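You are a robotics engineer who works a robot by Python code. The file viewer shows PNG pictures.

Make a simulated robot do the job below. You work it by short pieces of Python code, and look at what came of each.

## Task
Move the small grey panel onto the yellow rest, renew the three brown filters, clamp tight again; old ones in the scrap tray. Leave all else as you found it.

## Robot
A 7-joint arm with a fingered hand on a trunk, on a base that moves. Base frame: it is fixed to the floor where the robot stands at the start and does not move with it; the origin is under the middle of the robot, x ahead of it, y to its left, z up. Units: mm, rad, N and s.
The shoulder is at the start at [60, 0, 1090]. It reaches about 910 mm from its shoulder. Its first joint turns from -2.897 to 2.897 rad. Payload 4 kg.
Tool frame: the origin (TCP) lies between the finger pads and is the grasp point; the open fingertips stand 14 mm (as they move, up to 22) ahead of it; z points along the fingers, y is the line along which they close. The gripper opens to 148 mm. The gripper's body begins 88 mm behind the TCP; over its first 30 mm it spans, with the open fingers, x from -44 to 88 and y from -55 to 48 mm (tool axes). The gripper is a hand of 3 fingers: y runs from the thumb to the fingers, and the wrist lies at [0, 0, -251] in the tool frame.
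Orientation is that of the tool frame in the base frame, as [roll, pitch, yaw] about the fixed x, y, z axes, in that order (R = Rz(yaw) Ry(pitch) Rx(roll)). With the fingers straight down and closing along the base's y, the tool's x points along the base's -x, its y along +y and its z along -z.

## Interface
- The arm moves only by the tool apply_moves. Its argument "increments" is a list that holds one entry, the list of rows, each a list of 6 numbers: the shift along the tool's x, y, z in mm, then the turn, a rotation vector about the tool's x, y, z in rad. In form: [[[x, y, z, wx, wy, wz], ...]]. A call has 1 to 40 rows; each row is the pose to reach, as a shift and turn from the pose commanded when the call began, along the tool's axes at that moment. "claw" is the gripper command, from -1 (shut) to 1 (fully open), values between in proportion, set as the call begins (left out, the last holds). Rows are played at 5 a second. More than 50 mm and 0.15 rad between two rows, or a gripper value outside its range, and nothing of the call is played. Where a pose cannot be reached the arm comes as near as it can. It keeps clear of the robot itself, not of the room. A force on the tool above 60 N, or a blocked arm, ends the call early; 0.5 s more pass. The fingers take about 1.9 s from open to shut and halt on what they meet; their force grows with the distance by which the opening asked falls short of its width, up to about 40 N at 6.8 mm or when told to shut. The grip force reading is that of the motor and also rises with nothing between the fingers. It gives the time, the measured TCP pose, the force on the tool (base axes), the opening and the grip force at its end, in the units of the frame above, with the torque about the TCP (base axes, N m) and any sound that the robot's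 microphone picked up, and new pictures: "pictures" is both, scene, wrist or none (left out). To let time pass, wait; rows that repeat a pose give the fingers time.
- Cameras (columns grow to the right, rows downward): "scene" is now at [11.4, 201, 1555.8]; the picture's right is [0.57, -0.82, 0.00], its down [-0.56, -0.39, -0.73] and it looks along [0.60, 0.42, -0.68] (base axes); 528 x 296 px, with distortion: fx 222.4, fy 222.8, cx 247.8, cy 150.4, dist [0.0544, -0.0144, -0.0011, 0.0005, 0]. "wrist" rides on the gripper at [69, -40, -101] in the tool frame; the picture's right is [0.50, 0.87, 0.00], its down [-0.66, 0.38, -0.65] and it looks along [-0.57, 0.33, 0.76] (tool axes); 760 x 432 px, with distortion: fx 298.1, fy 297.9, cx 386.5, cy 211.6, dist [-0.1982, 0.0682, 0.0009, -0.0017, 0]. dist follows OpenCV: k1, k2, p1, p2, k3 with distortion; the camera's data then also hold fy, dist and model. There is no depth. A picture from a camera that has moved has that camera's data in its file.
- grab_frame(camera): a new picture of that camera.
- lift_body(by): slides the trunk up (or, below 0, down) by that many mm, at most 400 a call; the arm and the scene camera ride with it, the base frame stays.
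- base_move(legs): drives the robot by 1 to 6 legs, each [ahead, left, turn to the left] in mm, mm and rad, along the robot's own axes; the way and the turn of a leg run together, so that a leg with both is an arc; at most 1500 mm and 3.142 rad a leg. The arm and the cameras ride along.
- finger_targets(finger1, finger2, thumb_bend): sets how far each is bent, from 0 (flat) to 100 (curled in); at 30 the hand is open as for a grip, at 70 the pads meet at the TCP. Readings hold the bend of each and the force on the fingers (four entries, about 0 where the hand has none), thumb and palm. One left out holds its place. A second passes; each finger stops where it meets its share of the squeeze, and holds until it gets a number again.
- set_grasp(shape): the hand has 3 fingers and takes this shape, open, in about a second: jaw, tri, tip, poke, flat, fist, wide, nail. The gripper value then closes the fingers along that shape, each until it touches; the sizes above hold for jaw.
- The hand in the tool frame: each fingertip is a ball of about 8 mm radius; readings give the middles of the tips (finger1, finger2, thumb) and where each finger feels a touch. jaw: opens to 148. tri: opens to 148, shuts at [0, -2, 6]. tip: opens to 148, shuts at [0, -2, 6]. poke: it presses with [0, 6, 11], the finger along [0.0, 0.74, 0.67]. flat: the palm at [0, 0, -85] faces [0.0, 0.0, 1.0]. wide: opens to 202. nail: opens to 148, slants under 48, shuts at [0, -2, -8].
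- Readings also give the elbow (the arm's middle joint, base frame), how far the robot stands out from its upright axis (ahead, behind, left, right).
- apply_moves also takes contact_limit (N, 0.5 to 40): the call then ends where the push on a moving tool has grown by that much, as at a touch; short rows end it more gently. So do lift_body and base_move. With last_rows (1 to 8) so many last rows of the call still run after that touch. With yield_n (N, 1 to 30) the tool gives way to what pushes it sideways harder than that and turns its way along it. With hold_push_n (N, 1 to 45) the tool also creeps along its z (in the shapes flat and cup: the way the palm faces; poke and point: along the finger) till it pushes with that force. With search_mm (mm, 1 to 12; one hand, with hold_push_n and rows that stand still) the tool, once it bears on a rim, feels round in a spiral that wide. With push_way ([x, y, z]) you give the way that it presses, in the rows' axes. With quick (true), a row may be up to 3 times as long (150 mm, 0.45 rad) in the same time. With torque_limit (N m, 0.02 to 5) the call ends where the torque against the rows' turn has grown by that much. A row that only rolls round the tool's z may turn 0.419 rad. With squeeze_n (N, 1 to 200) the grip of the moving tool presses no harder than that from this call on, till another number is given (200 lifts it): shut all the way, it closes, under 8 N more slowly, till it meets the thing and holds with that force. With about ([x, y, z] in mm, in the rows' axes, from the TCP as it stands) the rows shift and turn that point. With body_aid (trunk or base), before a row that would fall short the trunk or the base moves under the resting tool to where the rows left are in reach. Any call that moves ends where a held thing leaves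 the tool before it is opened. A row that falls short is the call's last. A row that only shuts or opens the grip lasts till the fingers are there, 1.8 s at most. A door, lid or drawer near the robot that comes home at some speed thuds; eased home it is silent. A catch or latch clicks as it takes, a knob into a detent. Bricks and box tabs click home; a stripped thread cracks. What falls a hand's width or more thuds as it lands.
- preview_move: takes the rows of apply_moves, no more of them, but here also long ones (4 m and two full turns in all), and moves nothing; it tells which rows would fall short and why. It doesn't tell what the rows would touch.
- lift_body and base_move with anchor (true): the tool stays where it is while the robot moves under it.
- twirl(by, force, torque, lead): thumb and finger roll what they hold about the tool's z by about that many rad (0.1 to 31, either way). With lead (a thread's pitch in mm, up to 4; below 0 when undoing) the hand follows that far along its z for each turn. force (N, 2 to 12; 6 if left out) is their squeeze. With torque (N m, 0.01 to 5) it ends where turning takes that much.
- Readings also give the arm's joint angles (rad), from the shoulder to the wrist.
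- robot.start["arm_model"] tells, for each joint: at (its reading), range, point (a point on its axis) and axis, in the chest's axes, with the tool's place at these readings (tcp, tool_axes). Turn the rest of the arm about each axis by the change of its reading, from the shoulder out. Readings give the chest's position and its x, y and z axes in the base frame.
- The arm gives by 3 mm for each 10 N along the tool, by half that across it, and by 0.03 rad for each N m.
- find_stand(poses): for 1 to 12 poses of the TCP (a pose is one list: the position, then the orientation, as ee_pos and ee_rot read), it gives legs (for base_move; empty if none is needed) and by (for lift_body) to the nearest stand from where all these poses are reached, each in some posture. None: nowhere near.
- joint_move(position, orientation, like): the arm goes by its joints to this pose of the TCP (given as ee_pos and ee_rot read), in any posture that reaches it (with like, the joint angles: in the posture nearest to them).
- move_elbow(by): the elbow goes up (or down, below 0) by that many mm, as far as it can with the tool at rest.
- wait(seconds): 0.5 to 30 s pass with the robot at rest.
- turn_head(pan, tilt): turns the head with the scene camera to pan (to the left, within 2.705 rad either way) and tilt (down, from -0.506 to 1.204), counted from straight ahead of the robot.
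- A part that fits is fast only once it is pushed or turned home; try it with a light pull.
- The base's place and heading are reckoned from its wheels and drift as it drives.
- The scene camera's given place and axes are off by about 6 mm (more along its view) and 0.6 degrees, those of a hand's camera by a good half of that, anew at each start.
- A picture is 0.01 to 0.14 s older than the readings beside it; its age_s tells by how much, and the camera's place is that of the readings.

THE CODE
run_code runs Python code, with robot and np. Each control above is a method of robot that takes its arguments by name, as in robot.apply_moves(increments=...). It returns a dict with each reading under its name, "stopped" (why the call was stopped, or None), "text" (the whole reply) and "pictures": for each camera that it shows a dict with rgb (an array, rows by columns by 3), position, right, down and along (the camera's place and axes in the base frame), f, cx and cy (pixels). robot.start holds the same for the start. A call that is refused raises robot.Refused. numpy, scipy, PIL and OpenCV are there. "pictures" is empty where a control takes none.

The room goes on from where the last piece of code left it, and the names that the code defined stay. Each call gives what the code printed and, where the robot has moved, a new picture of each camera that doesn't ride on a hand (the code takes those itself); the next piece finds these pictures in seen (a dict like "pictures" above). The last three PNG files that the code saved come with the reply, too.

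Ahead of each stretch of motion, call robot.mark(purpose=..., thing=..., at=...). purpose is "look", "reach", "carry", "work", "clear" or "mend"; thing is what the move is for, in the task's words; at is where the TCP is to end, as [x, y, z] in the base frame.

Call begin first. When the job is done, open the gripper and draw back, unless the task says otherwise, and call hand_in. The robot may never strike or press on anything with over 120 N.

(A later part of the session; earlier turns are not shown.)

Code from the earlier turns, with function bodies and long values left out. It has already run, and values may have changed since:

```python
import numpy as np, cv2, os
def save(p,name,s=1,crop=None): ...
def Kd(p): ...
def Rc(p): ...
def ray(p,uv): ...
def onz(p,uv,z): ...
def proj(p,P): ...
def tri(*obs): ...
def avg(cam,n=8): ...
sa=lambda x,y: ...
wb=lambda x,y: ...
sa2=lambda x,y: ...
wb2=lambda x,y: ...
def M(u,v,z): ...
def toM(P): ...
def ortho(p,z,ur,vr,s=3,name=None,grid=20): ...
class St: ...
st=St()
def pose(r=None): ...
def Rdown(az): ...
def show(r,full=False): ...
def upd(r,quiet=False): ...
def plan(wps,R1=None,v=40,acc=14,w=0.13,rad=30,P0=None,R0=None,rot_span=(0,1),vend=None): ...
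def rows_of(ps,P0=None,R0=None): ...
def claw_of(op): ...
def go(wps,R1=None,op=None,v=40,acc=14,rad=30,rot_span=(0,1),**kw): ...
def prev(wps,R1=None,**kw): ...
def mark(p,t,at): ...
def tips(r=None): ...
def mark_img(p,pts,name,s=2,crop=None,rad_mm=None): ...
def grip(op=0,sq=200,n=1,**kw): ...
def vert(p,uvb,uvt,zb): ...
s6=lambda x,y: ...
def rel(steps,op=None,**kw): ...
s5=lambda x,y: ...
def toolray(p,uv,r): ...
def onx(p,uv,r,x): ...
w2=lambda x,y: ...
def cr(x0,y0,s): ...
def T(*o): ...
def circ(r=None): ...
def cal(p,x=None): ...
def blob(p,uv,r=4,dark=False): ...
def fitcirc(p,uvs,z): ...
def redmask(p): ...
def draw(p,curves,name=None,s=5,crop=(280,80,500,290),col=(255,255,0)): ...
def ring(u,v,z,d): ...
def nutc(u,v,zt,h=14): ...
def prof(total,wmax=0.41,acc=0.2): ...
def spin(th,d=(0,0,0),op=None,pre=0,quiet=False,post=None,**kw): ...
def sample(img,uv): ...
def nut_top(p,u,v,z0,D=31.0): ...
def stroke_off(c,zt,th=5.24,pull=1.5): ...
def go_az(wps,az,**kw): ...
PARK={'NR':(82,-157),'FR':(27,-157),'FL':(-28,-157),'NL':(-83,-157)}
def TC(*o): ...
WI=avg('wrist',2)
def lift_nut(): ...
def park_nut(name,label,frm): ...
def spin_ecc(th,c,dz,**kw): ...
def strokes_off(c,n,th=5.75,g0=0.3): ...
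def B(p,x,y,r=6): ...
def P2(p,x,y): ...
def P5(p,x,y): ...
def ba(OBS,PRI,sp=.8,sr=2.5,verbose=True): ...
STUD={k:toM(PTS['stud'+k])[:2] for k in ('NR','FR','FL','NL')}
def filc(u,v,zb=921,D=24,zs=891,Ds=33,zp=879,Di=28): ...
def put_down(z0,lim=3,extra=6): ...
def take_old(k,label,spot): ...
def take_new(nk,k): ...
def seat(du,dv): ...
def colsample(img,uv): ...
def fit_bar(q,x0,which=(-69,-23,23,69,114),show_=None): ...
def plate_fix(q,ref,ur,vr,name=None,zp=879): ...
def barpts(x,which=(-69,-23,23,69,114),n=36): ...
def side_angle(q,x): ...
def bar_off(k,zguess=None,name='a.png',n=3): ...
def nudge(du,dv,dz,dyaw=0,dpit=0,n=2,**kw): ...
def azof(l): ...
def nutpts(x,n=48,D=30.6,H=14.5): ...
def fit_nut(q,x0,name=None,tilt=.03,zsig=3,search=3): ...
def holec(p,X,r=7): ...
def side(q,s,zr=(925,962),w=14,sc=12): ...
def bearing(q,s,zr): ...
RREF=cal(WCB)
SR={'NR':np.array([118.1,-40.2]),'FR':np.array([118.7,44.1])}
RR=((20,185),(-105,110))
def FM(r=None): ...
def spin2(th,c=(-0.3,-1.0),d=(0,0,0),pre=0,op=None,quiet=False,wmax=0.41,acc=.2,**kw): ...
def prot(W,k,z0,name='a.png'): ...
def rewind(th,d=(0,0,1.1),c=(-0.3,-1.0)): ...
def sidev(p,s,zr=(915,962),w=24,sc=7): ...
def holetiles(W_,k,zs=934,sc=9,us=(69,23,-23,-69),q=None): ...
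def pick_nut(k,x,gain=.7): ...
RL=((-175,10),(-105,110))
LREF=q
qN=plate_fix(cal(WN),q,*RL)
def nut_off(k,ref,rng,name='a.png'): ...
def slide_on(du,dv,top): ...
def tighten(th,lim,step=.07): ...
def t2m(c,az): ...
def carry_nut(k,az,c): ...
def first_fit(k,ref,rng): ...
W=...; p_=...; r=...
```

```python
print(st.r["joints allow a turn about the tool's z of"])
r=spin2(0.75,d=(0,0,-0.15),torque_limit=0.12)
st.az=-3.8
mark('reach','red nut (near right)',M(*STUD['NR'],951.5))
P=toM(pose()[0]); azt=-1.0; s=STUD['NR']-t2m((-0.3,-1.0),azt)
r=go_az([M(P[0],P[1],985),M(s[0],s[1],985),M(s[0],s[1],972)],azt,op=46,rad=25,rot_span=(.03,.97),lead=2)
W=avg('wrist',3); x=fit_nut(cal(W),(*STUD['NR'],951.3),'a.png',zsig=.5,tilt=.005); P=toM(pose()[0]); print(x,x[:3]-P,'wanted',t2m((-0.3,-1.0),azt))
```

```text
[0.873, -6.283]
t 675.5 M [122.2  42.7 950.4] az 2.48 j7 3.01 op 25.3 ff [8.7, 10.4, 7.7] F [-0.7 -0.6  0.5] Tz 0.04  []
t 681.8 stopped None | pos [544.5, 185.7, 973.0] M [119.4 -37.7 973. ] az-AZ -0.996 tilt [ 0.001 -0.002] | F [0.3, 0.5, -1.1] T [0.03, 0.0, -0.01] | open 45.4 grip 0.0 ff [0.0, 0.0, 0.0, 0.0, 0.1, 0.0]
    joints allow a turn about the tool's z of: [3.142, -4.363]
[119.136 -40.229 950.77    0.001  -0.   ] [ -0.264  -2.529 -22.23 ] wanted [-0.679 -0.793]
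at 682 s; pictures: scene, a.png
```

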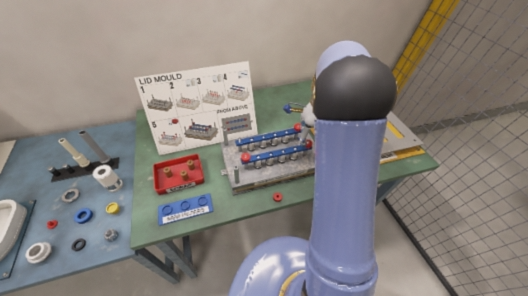

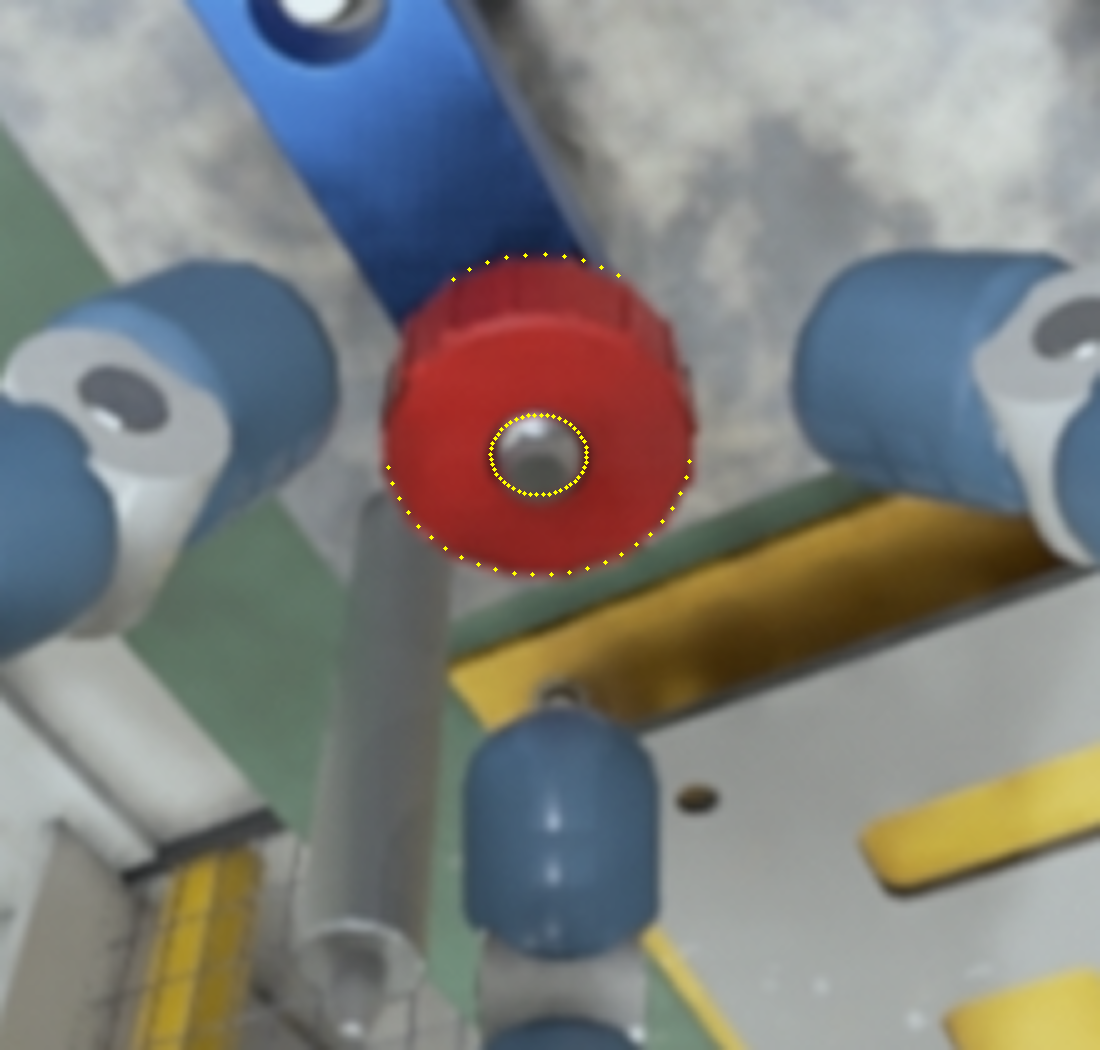

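```python
r=rel([(0.2,-0.9,-6),(0.3,-1.3,-13),(0.3,-1.3,-19),(0.3,-1.3,-22)],op=44)
mark('work','red nut (near right)',M(*STUD['NR'],951))
r=grip(0,20); circ(); WCK=avg('wrist',2)
r=tighten(1.9,0.33,.07)
W=avg('wrist',3); WCL=W
save(np.hstack([draw(WCK,[],None,7,(330,130,450,250)),draw(W,[],None,7,(330,130,450,250))]),'a.png')
```

```text
t 682.9 stopped None | pos [545.0, 182.3, 951.5] M [122.8 -38.1 951.5] az-AZ -0.998 tilt [ 0.001 -0.002] | F [0.4, -0.2, 0.4] T [-0.01, -0.01, 0.02] | open 43.1 grip 0.1 ff [0.1, 0.0, 0.0, 0.0, 0.0, 0.0]
    joints allow a turn about the tool's z of: [3.142, -4.363]
t 684.4 stopped None | pos [544.7, 182.4, 949.4] M [122.6 -38.4 949.4] az-AZ -0.996 tilt [ 0.001 -0.002] | F [-1.3, 0.6, -0.9] T [0.04, 0.0, 0.07] | open 26.1 grip 19.9 ff [19.4, 17.1, 0.0, 0.0, 18.4, 0.0]
    mean force: [-0.45, -0.12, 0.1]
    touch: [[11.8, 6.7, 5.8], [-10.0, 5.9, 4.5], [1.3, -18.0, 4.5]]
    joints allow a turn about the tool's z of: [3.142, -4.363]
centre of tips: tool [ 0.7 -2.7  5.1] radius 19.7 M [120.  -39.3 944.3]
t 690.1 turned 1.22 az -2.21 Tz 0.32 F [1.5 0.8 1.2] ff [19.0, 22.9, 14.6] finger twist -0.04 stopped in row 19: the torque grew by the amount asked; the commanded pose is now the measured one
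t 690.1 stopped stopped in row 19: the torque grew by the amount asked; the commanded pose is now the measured one | pos [545.8, 183.5, 950.0] M [121.8 -37.  950. ] az-AZ -2.213 tilt [-0.003 -0.004] | F [1.2, -1.2, 1.2] T [-0.02, 0.08, 0.32] | open 26.1 grip 20.0 ff [19.0, 22.9, 0.1, 0.0, 14.6, 0.1]
    touch: [[9.6, 8.3, 4.7], [-13.3, 9.5, 6.4], [-1.0, -15.2, 5.2]]
    joints allow a turn about the tool's z of: [1.92, -5.585]
    stopped in row 19: the torque grew by the amount asked; the commanded pose is now the measured one
at 690 s; pictures: scene, a.png
```

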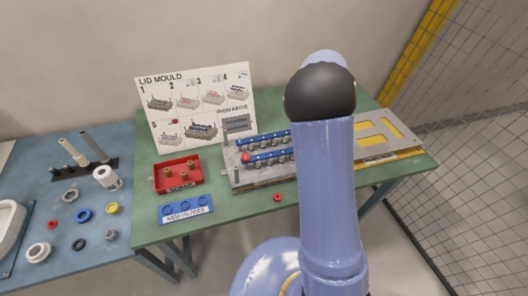

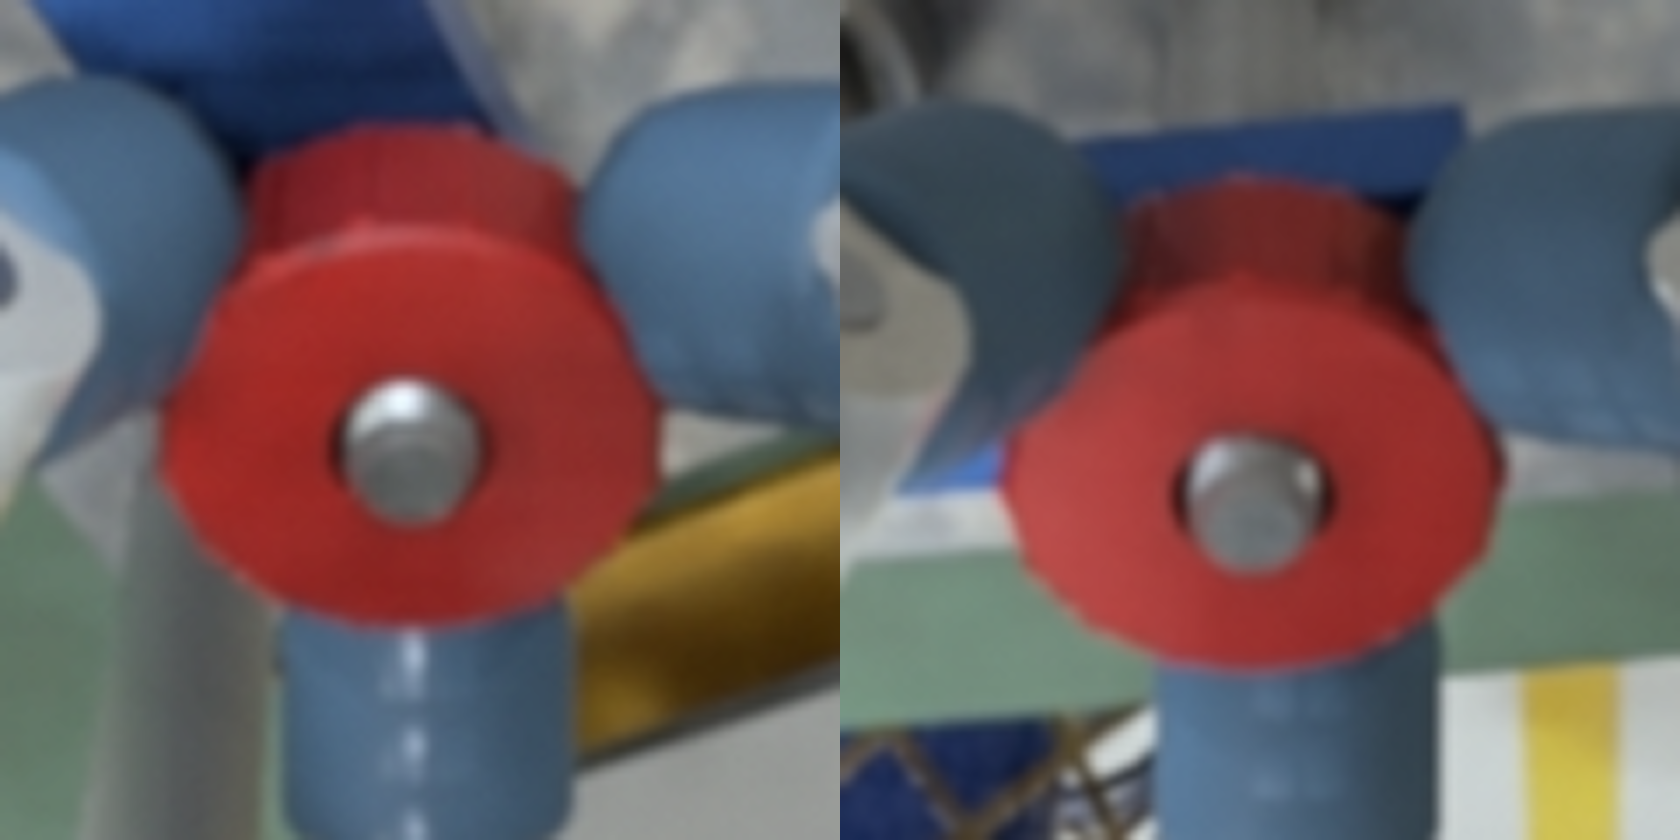

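```python
r=tighten(0.25,0.09,.05)
mark('reach','red nut (far left)',M(*PARK['FL'],837.5))
st.az=azof(st.r); P=toM(pose()[0]); pk=PARK['FL']
r=go_az([M(P[0],P[1],990),M(pk[0],pk[1],990),M(pk[0],pk[1],862)],0.0,op=44,rad=60,rot_span=(.08,.78),lead=3)
W=avg('wrist',3); P=toM(pose()[0]); x=fit_nut(cal(W),(*pk,836.4),'a.png',zsig=.7); print(x,x[:3]-P)
```

```text
t 691.9 turned 0.25 az -2.47 Tz 0.06 F [  0.5 -11.8   0.4] ff [16.9, 17.1, 22.5] finger twist 0.28 None
t 691.9 stopped None | pos [540.4, 183.2, 950.7] M [120.7 -42.3 950.7] az-AZ -2.468 tilt [-0.01  -0.004] | F [-11.2, -3.7, 0.4] T [-0.04, 0.02, 0.06] | open 24.9 grip 20.3 ff [16.9, 17.1, 0.0, 0.0, 22.5, 0.1]
    touch: [[-2.6, 11.4, 0.8], [-9.0, 6.3, 5.4], [0.0, -17.6, 5.9]]
    joints allow a turn about the tool's z of: [1.745, -5.76]
t 700.4 stopped None | pos [398.7, 295.2, 860.4] M [ -25.6 -148.3  860.4] az-AZ -0.004 tilt [ 0.002 -0.002] | F [0.3, 0.0, 0.6] T [-0.02, 0.0, -0.03] | open 44.5 grip 0.0 ff [0.0, 0.0, 0.1, 0.1, 0.1, 0.0]
    joints allow a turn about the tool's z of: [4.189, -4.014]
[ -24.843 -154.432  836.934   -0.004   -0.02 ] [  0.757  -6.132 -23.466]
at 700 s; pictures: scene, a.png
```

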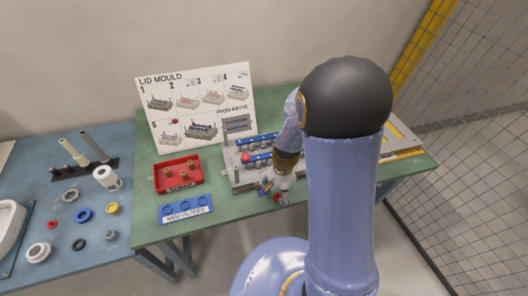

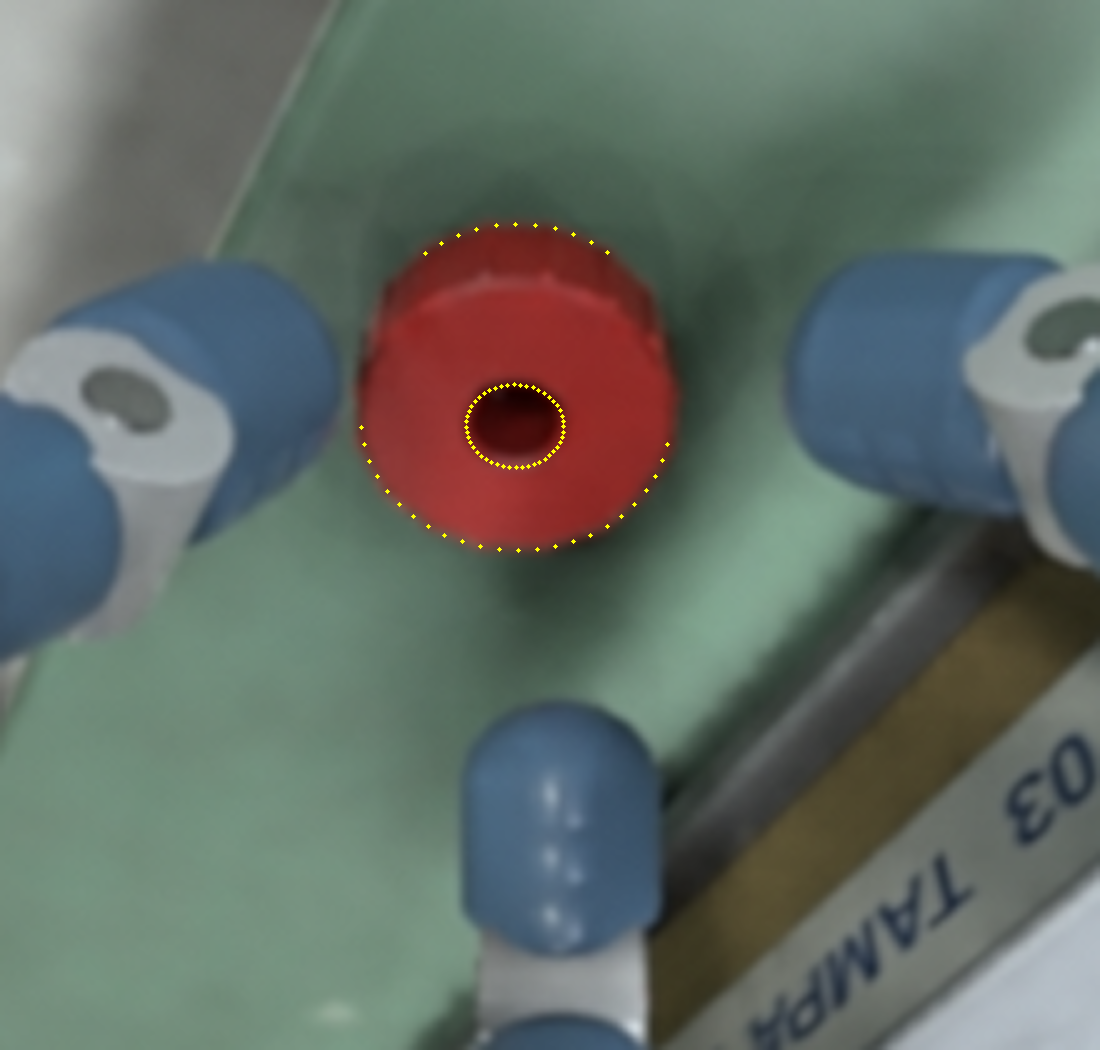

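```python
print(st.log[-2]['text'])
keys=set()
for l in st.log:
    for ln in l['text'].split('\n'):
        k=ln.split(':')[0]
        if k not in keys: keys.add(k); 
print(keys)
if pick_nut('FL',x,gain=.65):
    c_=circ()
    mark('carry','red nut (far left)',M(*STUD['FL'],957))
    r=carry_nut('FL',3.0,c_)
    st.W=avg('wrist',3); save(st.W,'b.png',1.5)
```

```text
t: 691.9
ee_pos: [540.4, 183.2, 950.7]
ee_rot: [3.132, 0.006, -0.622]
contact_force: [-11.2, -3.7, 0.4]
wrist_torque: [-0.04, 0.02, 0.06]
opening: 24.9
grip_force: 20.3
shape: tip
bend: [73.0, 66.0, 62.0]
finger forces: [16.9, 17.1, 0.0, 0.0, 22.5, 0.1]
fingertips: [[-3.5, 14.7, -1.3], [-13.1, 9.0, 4.6], [0.2, -22.2, 5.2]]
touch: [[-2.6, 11.4, 0.8], [-9.0, 6.3, 5.4], [0.0, -17.6, 5.9]]
joint angles: [-0.361, 0.613, -0.693, 1.696, 0.443, 1.007, 1.709]
elbow: [278.5, 305.5, 1350.0]
joints allow a turn about the tool's z of: [1.745, -5.76]
trunk travel left (down, up): [-525.0, 65.0]
robot x, y, heading: [5.5, 247.8, 0.003]
stands out: [640.0, 294.0, 329.0, 299.0]
chest position: [9.6, 249.3, 1090.5]
chest axes: [[1.0, 0.0044, 0.001], [-0.0044, 1.0, 0.0001], [-0.001, -0.0001, 1.0]]
head pan, tilt: [0.0, 0.901]
{'head pan, tilt', 'elbow', 'wrist_torque', 'touch', 'mean force', 'stopped in row 21', 'fingertips', 'ee_rot', 'chest axes', 't', 'stopped in row 10', 'finger forces', 'robot x, y, heading', 'stopped in row 4', 'shape', 'contact_force', 'stopped in row 2', 'fingers rolled', 'trunk travel left (down, up)', 'opening', 'stopped in row 19', 'joint angles', 'stopped in row 8', 'chest position', 'stopped in row 9', 'ee_pos', 'stands out', 'stopped in row 5', 'stopped in row 7', 'grip_force', 'stopped in row 6', 'strokes', 'bend', "joints allow a turn about the tool's z of"}
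t 701.8 stopped None | pos [394.9, 292.8, 838.5] M [ -24.3 -152.6  838.5] az-AZ -0.004 tilt [ 0.002 -0.002] | F [0.3, 0.9, 0.4] T [0.0, -0.02, -0.02] | open 44.5 grip 0.1 ff [0.0, 0.0, 0.0, 0.0, 0.0, 0.0]
    joints allow a turn about the tool's z of: [4.189, -4.014]
[ -25.034 -153.741  837.047   -0.01    -0.031] [-0.734 -1.141 -1.453]
t 703.1 stopped None | pos [394.8, 292.9, 838.6] M [ -24.5 -152.6  838.6] az-AZ -0.004 tilt [ 0.002 -0.002] | F [0.1, -0.2, -0.7] T [-0.01, 0.03, 0.02] | open 26.1 grip 8.2 ff [7.9, 7.6, 0.0, 0.0, 8.3, 0.1]
    mean force: [0.26, -0.15, 0.32]
    touch: [[13.8, 6.0, 6.5], [-13.9, 7.4, 6.2], [0.4, -16.0, 5.4]]
    joints allow a turn about the tool's z of: [4.189, -4.014]
centre of tips: tool [ 0.2 -0.1  5.6] radius 19.9 M [ -24.6 -152.8  833. ]
centre of tips: tool [ 0.2 -0.1  5.6] radius 19.9 M [ -24.6 -152.8  833. ]
t 709.5 stopped None | pos [562.9, 429.0, 974.8] M [-109.8   46.1  974.8] az-AZ 2.997 tilt [ 0.002 -0.004] | F [0.0, 0.2, -0.1] T [0.01, -0.01, -0.02] | open 25.8 grip 8.4 ff [7.5, 6.7, 0.0, 0.1, 9.9, 0.0]
    touch: [[13.4, 5.4, 5.8], [-14.5, 6.8, 4.6], [-0.1, -15.7, 5.4]]
    joints allow a turn about the tool's z of: [6.283, -0.698]
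at 710 s; pictures: scene, a.png, b.png
```

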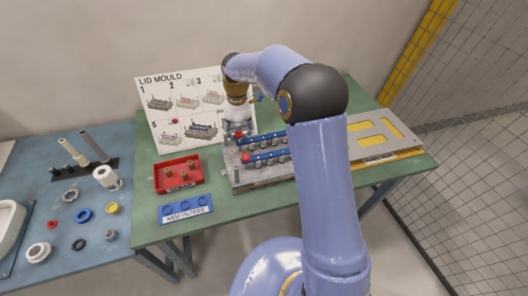

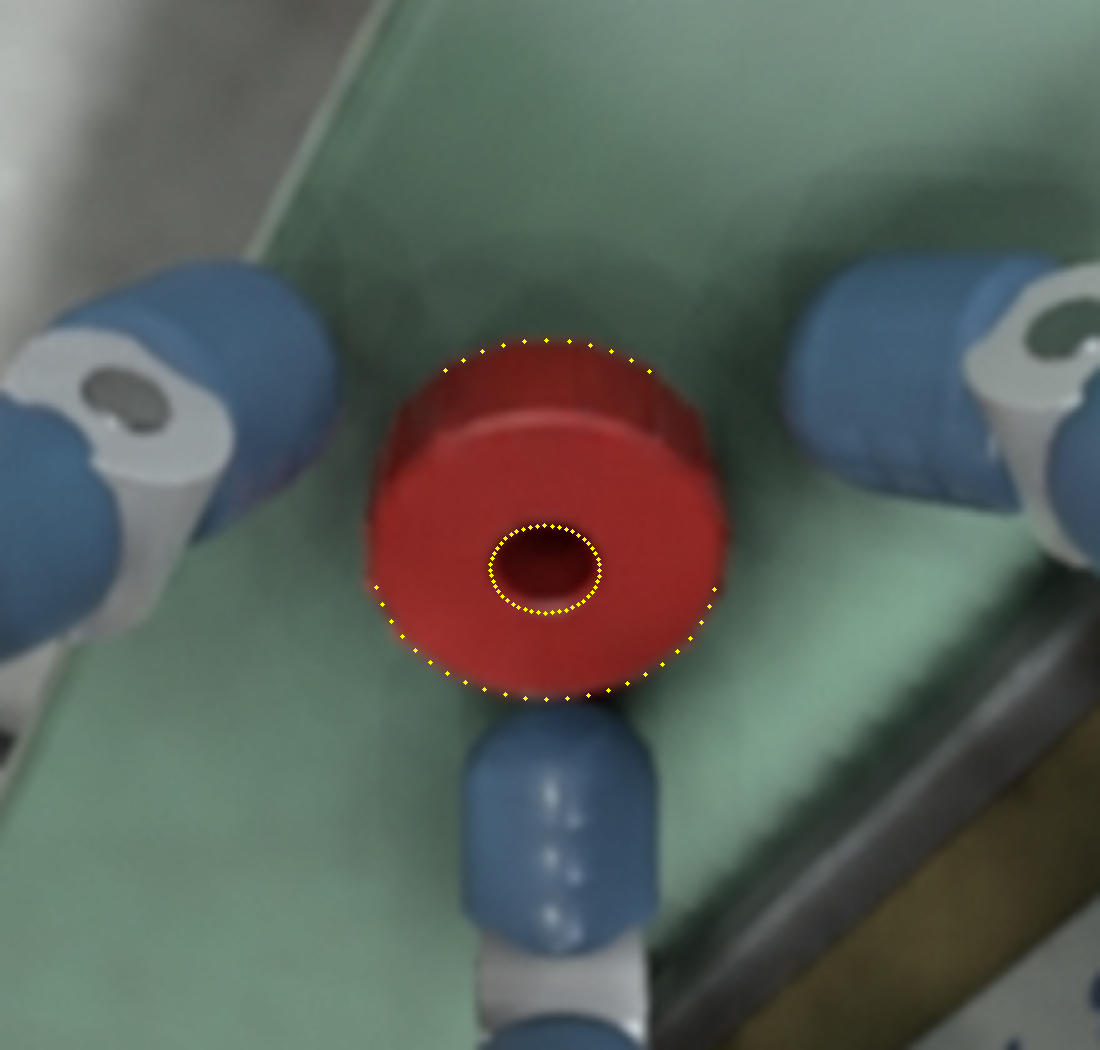

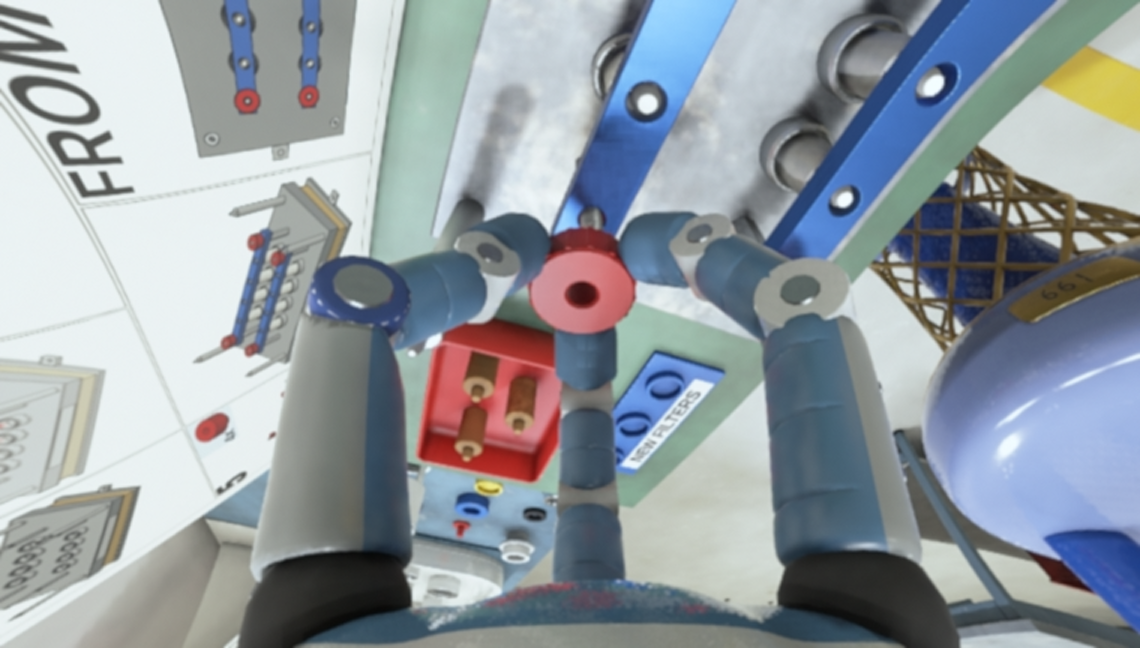

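```python
FREF=qN
o=first_fit('FL',FREF,RL)
im,off,wd,n=bearing(st.q,SR['FL'],(936,939)); print('stud bearing off',off,wd,n)
q2=plate_fix(cal(st.W),LREF,*RL); print(toM(q2['position']),toM(st.q['position']))
```

```text
plate fix [-0.496 -0.758 -0.117 -0.   ] n 118 rms 0.11
centre of tips: tool [-0.3 -0.9  5.6] radius 20.7 M [-110.    47.   969.2]
nut [-112.778   47.694  974.635    0.038    0.037] tcp [-111.4   45.5  976.1] | nut - stud: du -3.68 dv 2.79 top z 974.6
stud bearing off 0.20833333333343518 8.416666666666728 [-0.408  0.913]
  plate fix [-0.583 -0.623 -0.1    0.   ] n 28 rms 0.1
[ -37.4   77.1 1077.6] [ -37.3   77.  1077.6]
at 710 s; pictures: a.png
```

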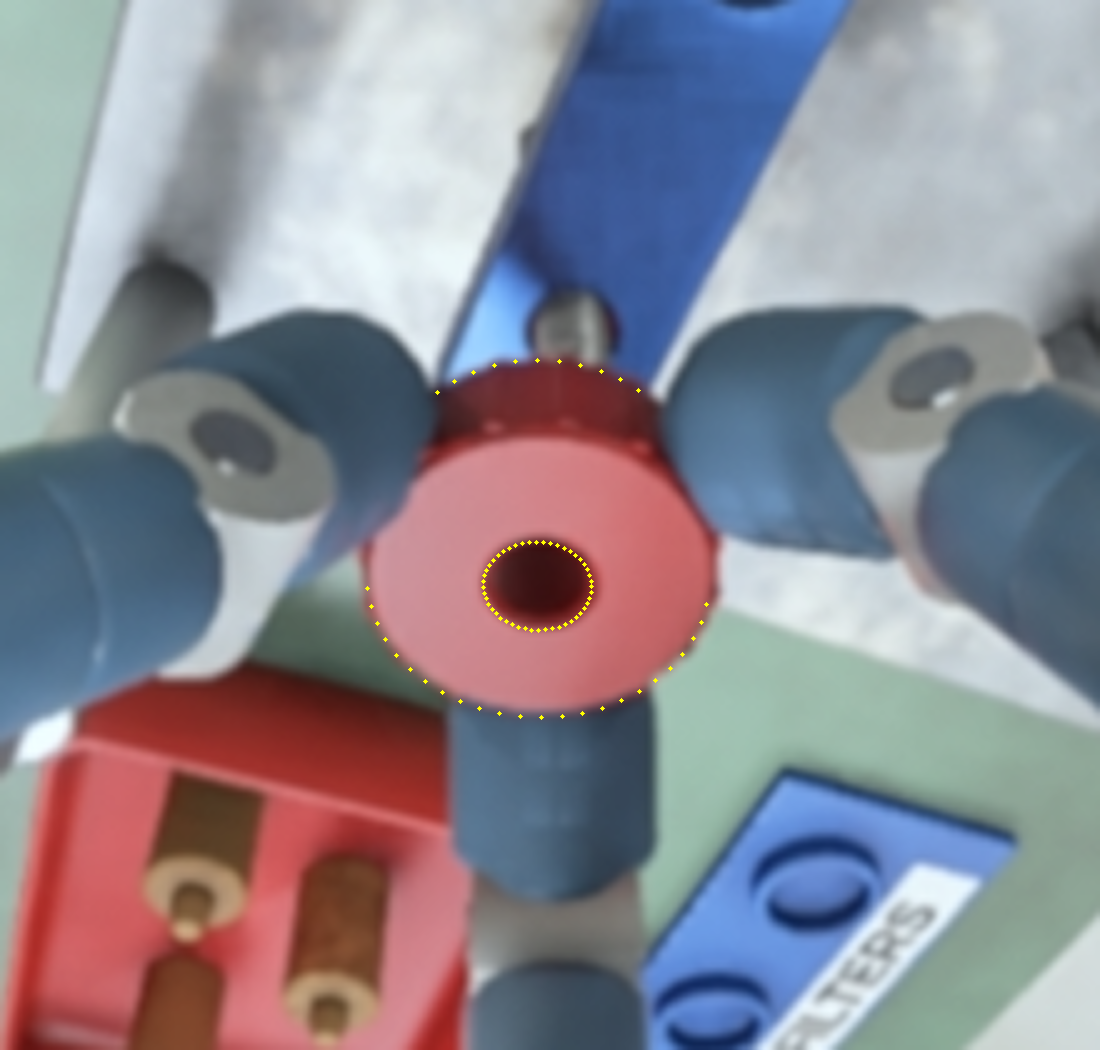

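```python
r=nudge(2.6,-2.8,-1.8)
o=nut_off('FL',FREF,RL)
```

```text
t 710.2 stopped None | pos [561.3, 425.5, 973.6] M [-106.8   43.6  973.6] az-AZ 2.997 tilt [ 0.002 -0.004] | F [-0.3, 0.2, -0.4] T [0.02, 0.0, -0.03] | open 25.9 grip 8.3 ff [7.5, 6.5, 0.0, 0.0, 9.9, 0.0]
    touch: [[13.1, 4.8, 6.2], [-14.1, 6.0, 4.9], [-0.1, -15.7, 5.7]]
    joints allow a turn about the tool's z of: [6.283, -0.698]
  plate fix [ 0.369 -0.228  0.562  0.001] n 117 rms 0.08
nut [-109.673   44.64   972.944    0.041    0.023] | nut - stud: du -0.57 dv -0.26 top z 972.9
at 710 s; pictures: scene, a.png
```

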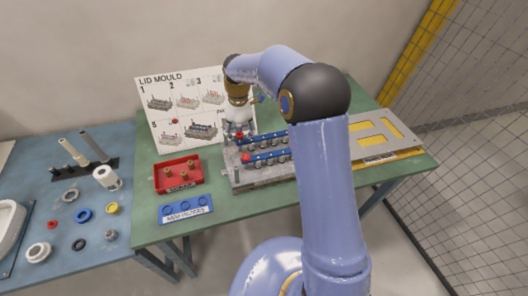

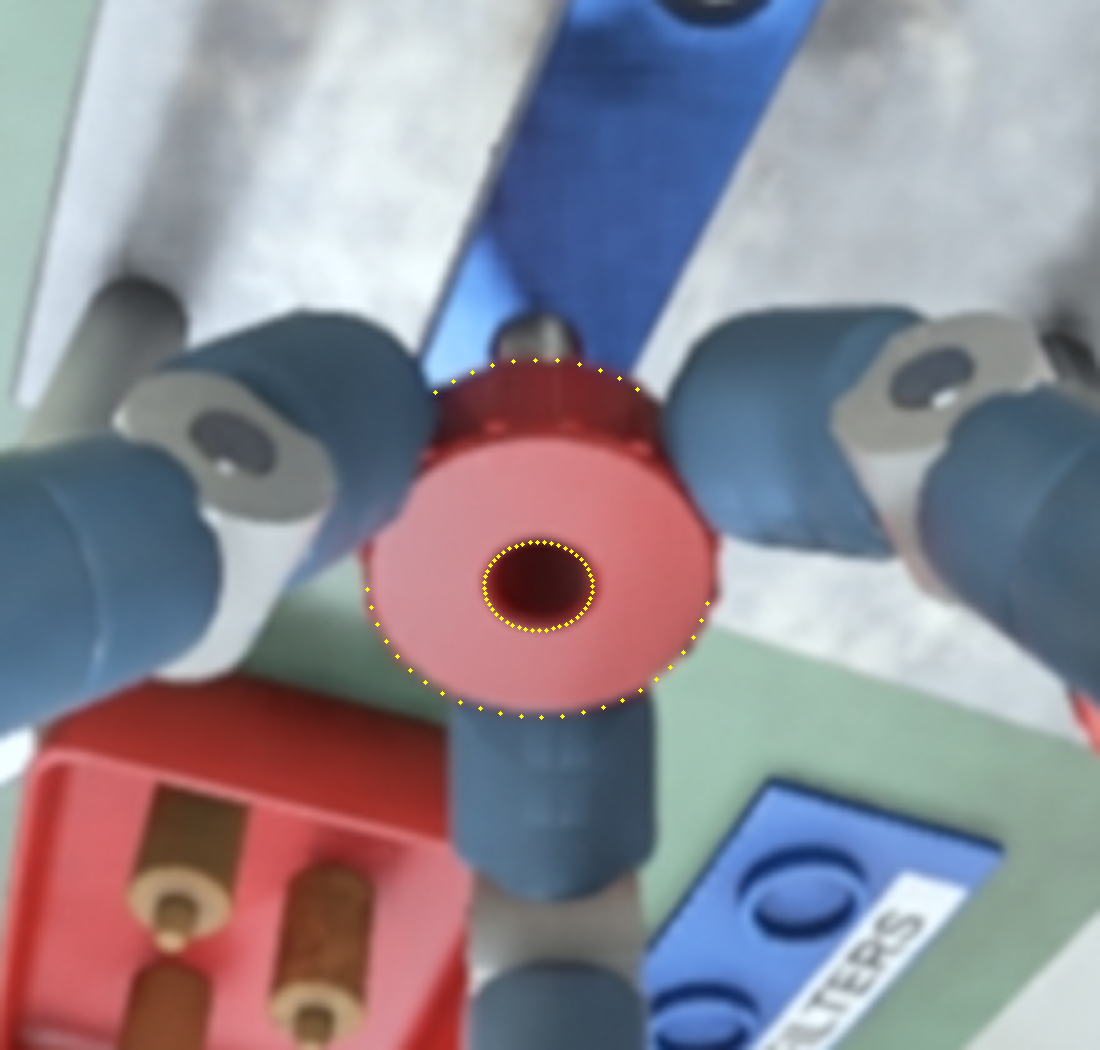

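```python
r=rel([(-0.2,0,-z) for z in (1.5,3,5,8,11,14,16,17.5,18.7)],contact_limit=7); print(FM())
o=nut_off('FL',FREF,RL); c_=circ()
```

```text
t 712.5 stopped None | pos [561.1, 426.0, 956.6] M [-107.4   43.6  956.6] az-AZ 2.997 tilt [ 0.004 -0.003] | F [0.9, 1.5, 2.7] T [-0.01, 0.02, 0.0] | open 26.2 grip 11.7 ff [9.9, 9.0, 0.1, 0.0, 14.1, 0.1]
    touch: [[12.4, 5.1, 5.1], [-14.2, 6.4, 5.0], [0.4, -16.2, 5.9]]
    joints allow a turn about the tool's z of: [6.283, -0.698]
[-1.2  1.3  2.7]
  plate fix [-1.962 -1.577 -0.583  0.001] n 91 rms 0.08
nut [-109.168   45.504  956.336    0.076    0.027] | nut - stud: du -0.07 dv 0.60 top z 956.3
centre of tips: tool [-0.9 -1.4  5.7] radius 20.3 M [-108.1   45.1  950.9]
at 713 s; pictures: scene, a.png
```

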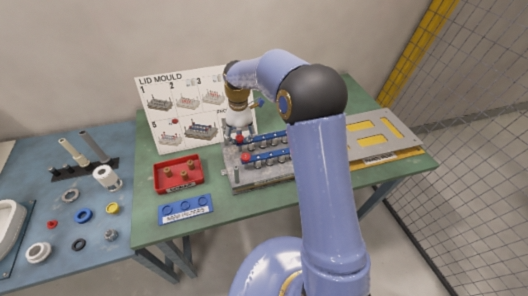

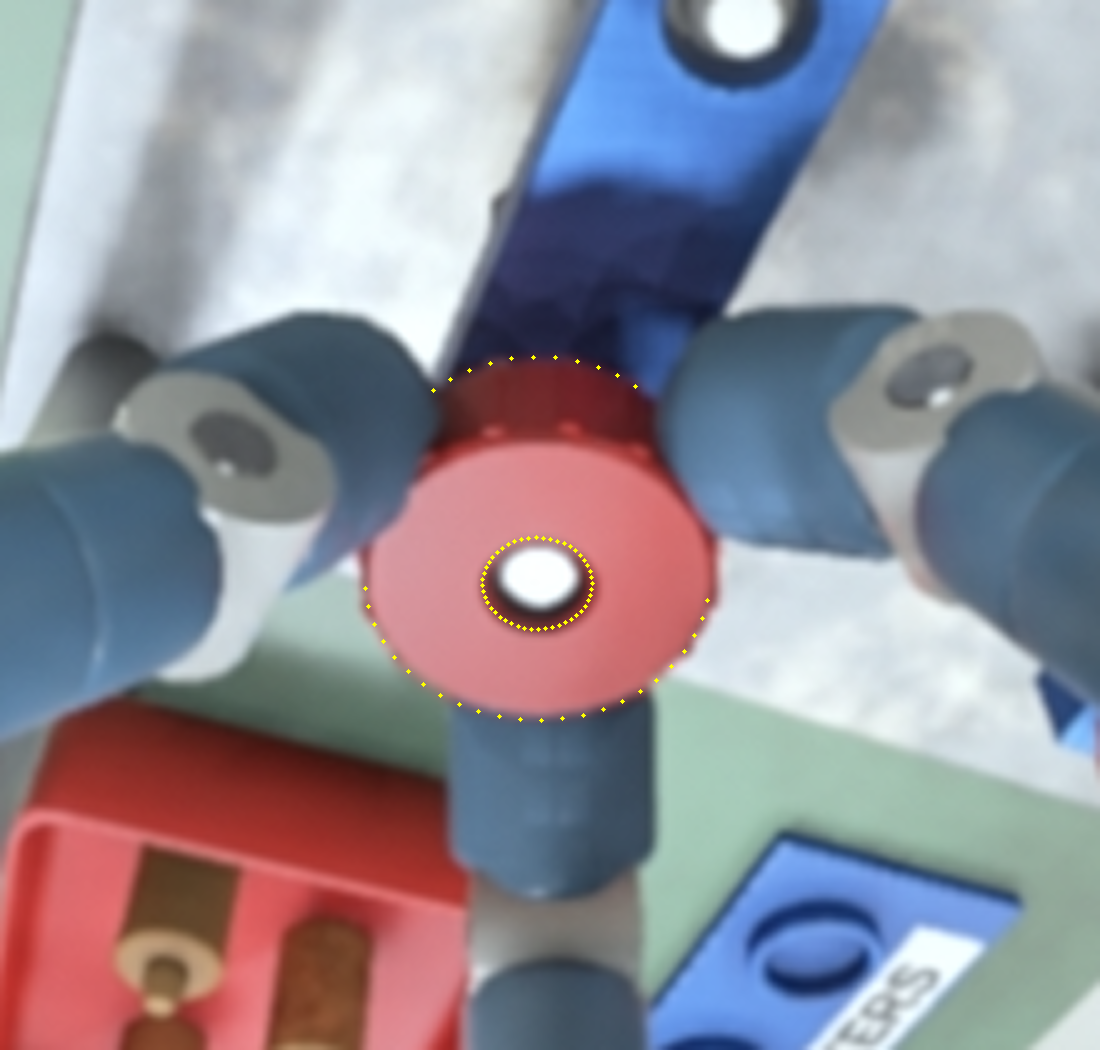

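```python
mark('work','red nut (far left)',M(*STUD['FL'],951))
r=spin2(5.75,c=(-0.6,-1.1),d=(-0.2,0.2,-1.3),torque_limit=0.15)
W=avg('wrist',3); p_=prot(W,'FL',955.5)
for i in range(3):
    if r['stopped'] or p_[0]>2.3: break
    r=rewind(-5.75,(-0.3,0,-0.3),c=(-0.6,-1.1)) if i==0 else rewind(-5.75,(0,0,0.6))
    if r['stopped']: break
    r=spin2(5.75,d=(0,0,-1.1),pre=1,op=0,squeeze_n=12,torque_limit=0.15)
    W=avg('wrist',3); p_=prot(W,'FL',954.5-i)
```

```text
t 716.3 M [-106.8   45.   954.3] az -2.75 j7 2.28 op 25.6 ff [9.7, 9.7, 15.1] F [0.2 2.3 1.6] Tz 0.0  []
   nut [-108.3   44.8  954.1] stud above nut top -0.30 (miss 0.0 px)
  rewound t 720.6 M [-106.8   42.4  953.8] az 3.00 op 38.9 F [-0.2 -0.  -0.3] 
t 725.4 M [-105.3   43.9  952.9] az -2.75 j7 2.27 op 25.4 ff [10.3, 10.7, 12.3] F [ 3.8  3.7 -0.5] Tz 0.02  []
   nut [-108.7   46.3  953.8] stud above nut top 0.35 (miss 0.2 px)
  rewound t 730.5 M [-105.8   44.1  953.2] az 3.00 op 41.7 F [-0.  -0.1  0.2] 
t 735.2 M [-104.8   45.2  952.4] az -2.75 j7 2.28 op 28.6 ff [11.2, 11.3, 6.9] F [ 5.  -0.3  0.4] Tz 0.04  []
   nut [-108.4   45.4  954.3] stud above nut top 1.35 (miss 0.1 px)
  rewound t 740.2 M [-105.8   45.7  953.1] az 3.00 op 40.8 F [ 0.1  0.3 -0.6] 
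t 744.8 M [-105.5   45.6  953.1] az -2.75 j7 2.29 op 27.2 ff [9.7, 10.4, 11.0] F [ 0.9  2.4 -0.2] Tz 0.07  []
   nut [-106.9   45.4  952. ] stud above nut top 2.70 (miss 0.3 px)
at 745 s; pictures: scene, a.png
```

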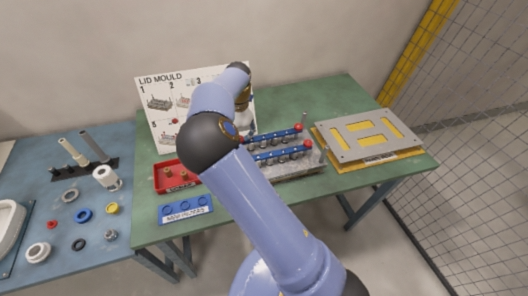

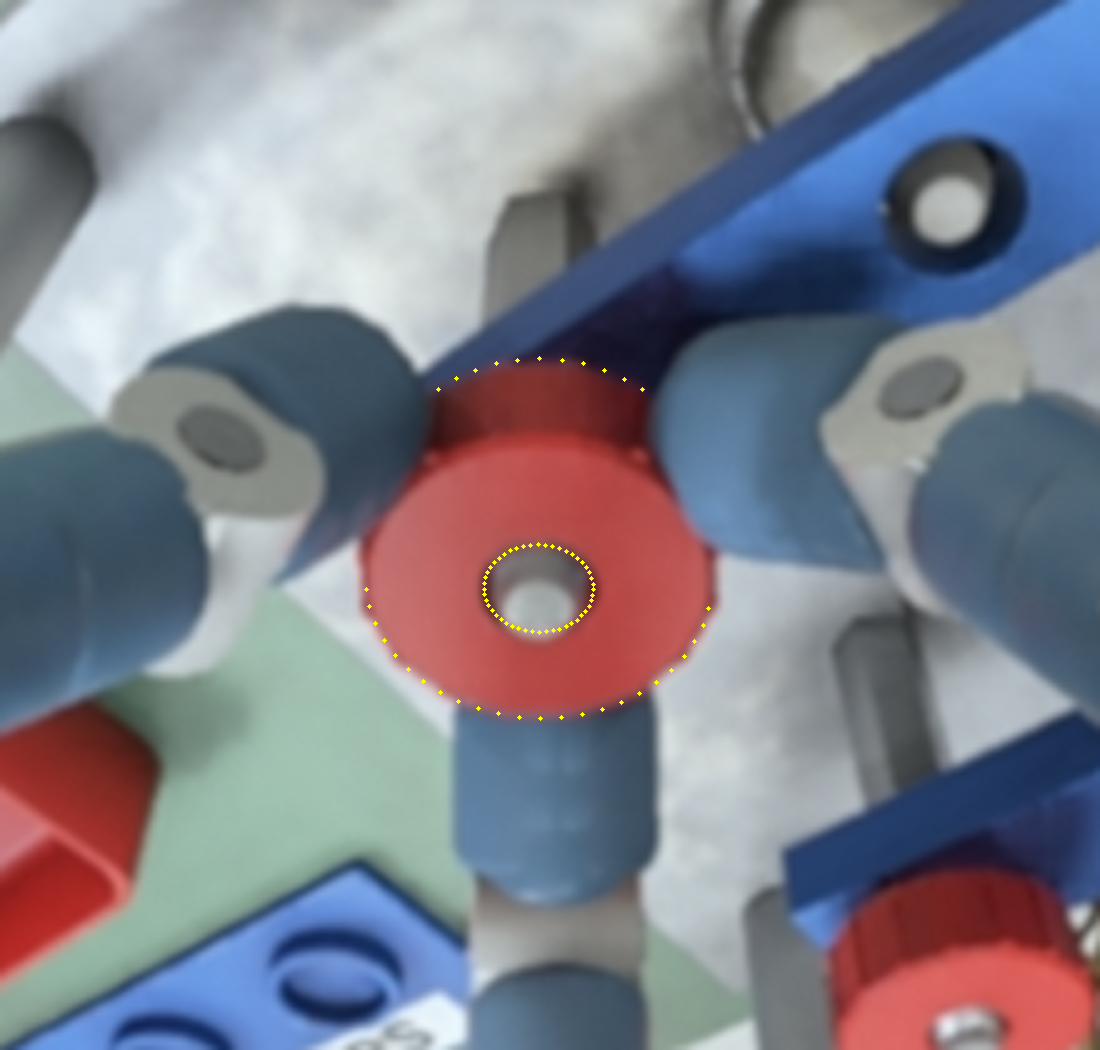

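```python
r=rewind(-5.75,(0.4,0.4,-0.6))
r=spin2(5.75,d=(0,0,-0.9),pre=1,op=0,squeeze_n=24,torque_limit=0.18,wmax=.22,acc=.11); circ()
WCM=avg('wrist',2); T0=r['wrist_torque'][2]
if r['stopped'] and T0<0.3 and azof(r)>-2.3:
    r=tighten(0.9,max(0.05,0.32-T0),.06)
W=avg('wrist',3); WCN=W
save(np.hstack([draw(WCM,[],None,7,(330,130,450,250)),draw(W,[],None,7,(330,130,450,250))]),'a.png')
```

```text
rewound t 749.0 M [-105.9   43.7  950.8] az 3.00 op 39.9 F [-0.8  0.1  0.5] 
t 754.7 M [-105.5   48.8  950. ] az -1.42 j7 1.08 op 27.8 ff [20.5, 24.2, 25.4] F [1.1 2.  0. ] Tz 0.19 stopped in row 24: the torque grew by the amount asked; the commanded pose is now the measured one []
centre of tips: tool [-1.6 -2.2  4.8] radius 19.4 M [-107.4   47.   945.2]
t 756.1 turned 0.16 az -1.57 Tz 0.28 F [ 1.   5.8 -0.5] ff [17.4, 28.6, 23.2] finger twist -0.10 stopped in row 4: the torque grew by the amount asked; the commanded pose is now the measured one
t 756.1 stopped stopped in row 4: the torque grew by the amount asked; the commanded pose is now the measured one | pos [567.0, 425.4, 949.2] M [-105.2   49.1  949.2] az-AZ -1.575 tilt [ 0.006 -0.001] | F [5.9, 0.6, -0.5] T [-0.02, 0.04, 0.28] | open 27.6 grip 24.0 ff [17.4, 28.6, 0.0, 0.0, 23.2, 0.0]
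    touch: [[10.7, 3.7, 5.3], [-14.3, 7.0, 4.2], [-1.9, -18.1, 4.7]]
    joints allow a turn about the tool's z of: [2.094, -5.236]
    stopped in row 4: the torque grew by the amount asked; the commanded pose is now the measured one
at 756 s; pictures: scene, a.png
```

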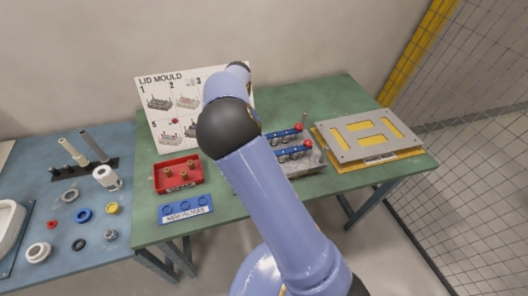

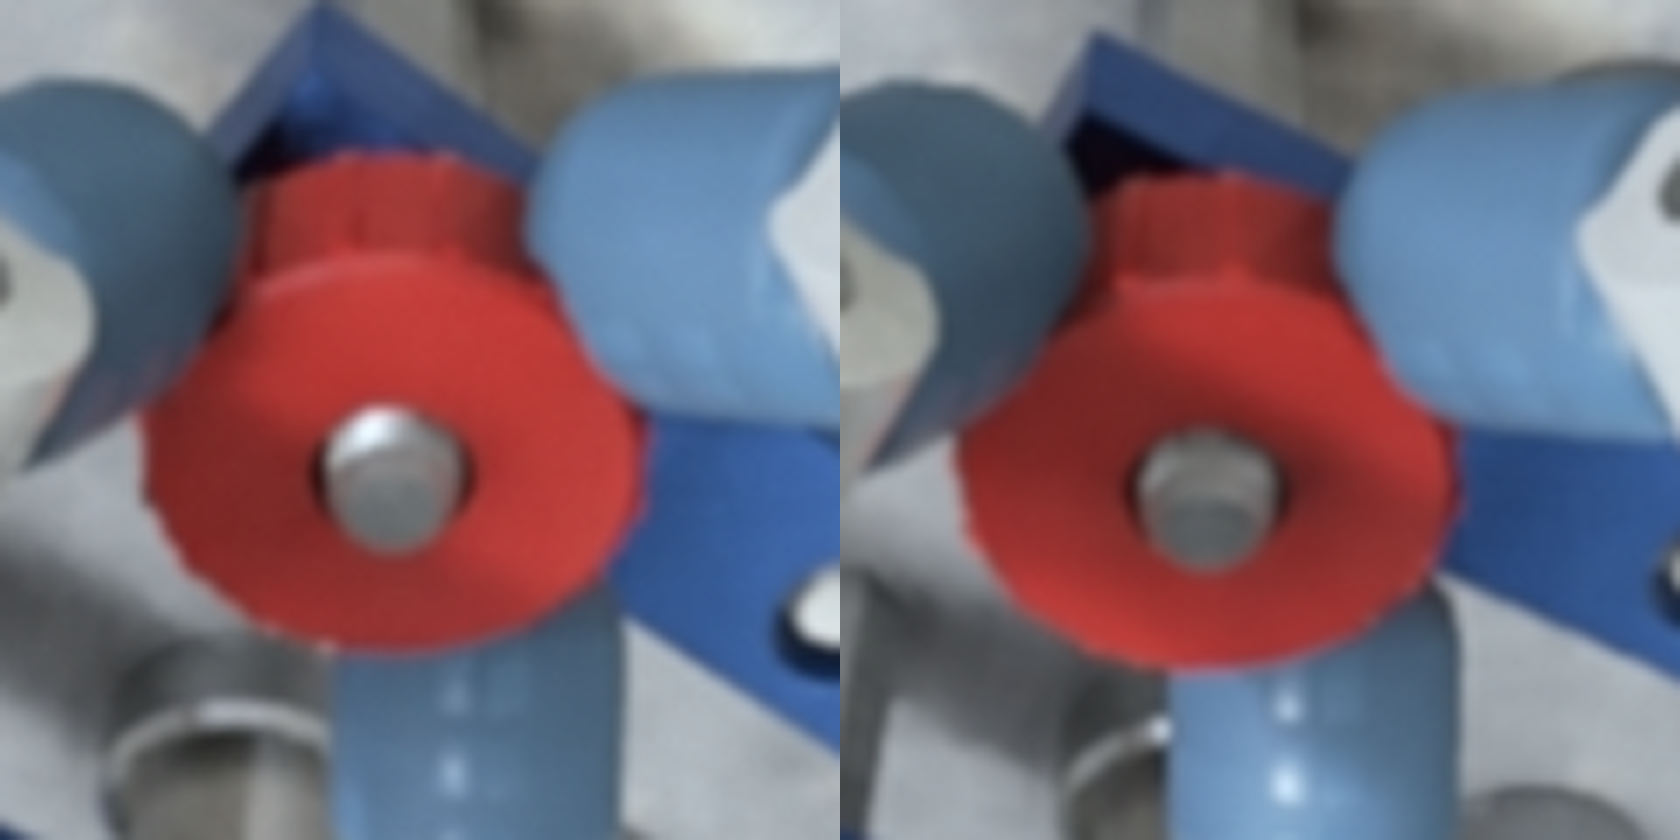

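```python
r=spin2(0.2,c=(-1.5,-1.8),d=(0.2,1.2,0),torque_limit=0.09,wmax=.05,acc=.05); show(r)
```

```text
t 757.6 M [-102.9   49.8  950.1] az -1.77 j7 1.41 op 27.6 ff [14.8, 30.5, 21.9] F [2.9 1.4 0. ] Tz 0.34  []
t 757.6 stopped None | pos [568.3, 423.4, 950.1] M [-102.9   49.8  950.1] az-AZ -1.773 tilt [ 0.004 -0.002] | F [2.1, -2.4, 0.0] T [-0.04, 0.08, 0.34] | open 27.6 grip 23.9 ff [14.8, 30.5, 0.0, 0.1, 21.9, 0.0]
    touch: [[7.3, 4.0, 4.2], [-15.6, 6.5, 5.5], [-2.4, -18.3, 5.2]]
    joints allow a turn about the tool's z of: [1.745, -5.411]
at 758 s; pictures: scene
```

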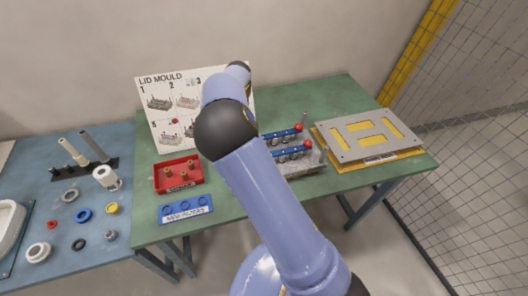

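```python
def hop(k,azt,lead=3):
    P=toM(pose()[0]); s=STUD[k]-t2m((-0.3,-1.0),azt)
    r=go_az([M(P[0],P[1],987),M(s[0],s[1],987),M(s[0],s[1],972)],azt,op=46,rad=25,rot_span=(.08,.97),lead=lead)
    W=avg('wrist',3); x=fit_nut(cal(W),(*STUD[k],951.3),'a.png',zsig=.5,tilt=.005,search=4.5); P=toM(pose()[0]); d=x[:3]-P; d[:2]-=t2m((-0.3,-1.0),azt); print(x,'shift needed',d); st.W=W
    return d
mark('reach','red nut (far right)',M(*STUD['FR'],951))
st.az=azof(st.r); d=hop('FR',0.2); save(st.W,'b.png',1.5)
```

```text
t 763.0 stopped None | pos [620.2, 207.7, 971.3] M [118.8  41.1 971.3] az-AZ 0.192 tilt [-0.     0.004] | F [1.1, 0.0, 0.4] T [0.0, 0.0, 0.0] | open 48.2 grip 0.0 ff [0.0, 0.0, 0.0, 0.0, 0.0, 0.1]
    joints allow a turn about the tool's z of: [4.189, -2.967]
[121.772  45.552 949.847  -0.001  -0.002] shift needed [  2.48    5.372 -21.453]
at 763 s; pictures: scene, a.png, b.png
```

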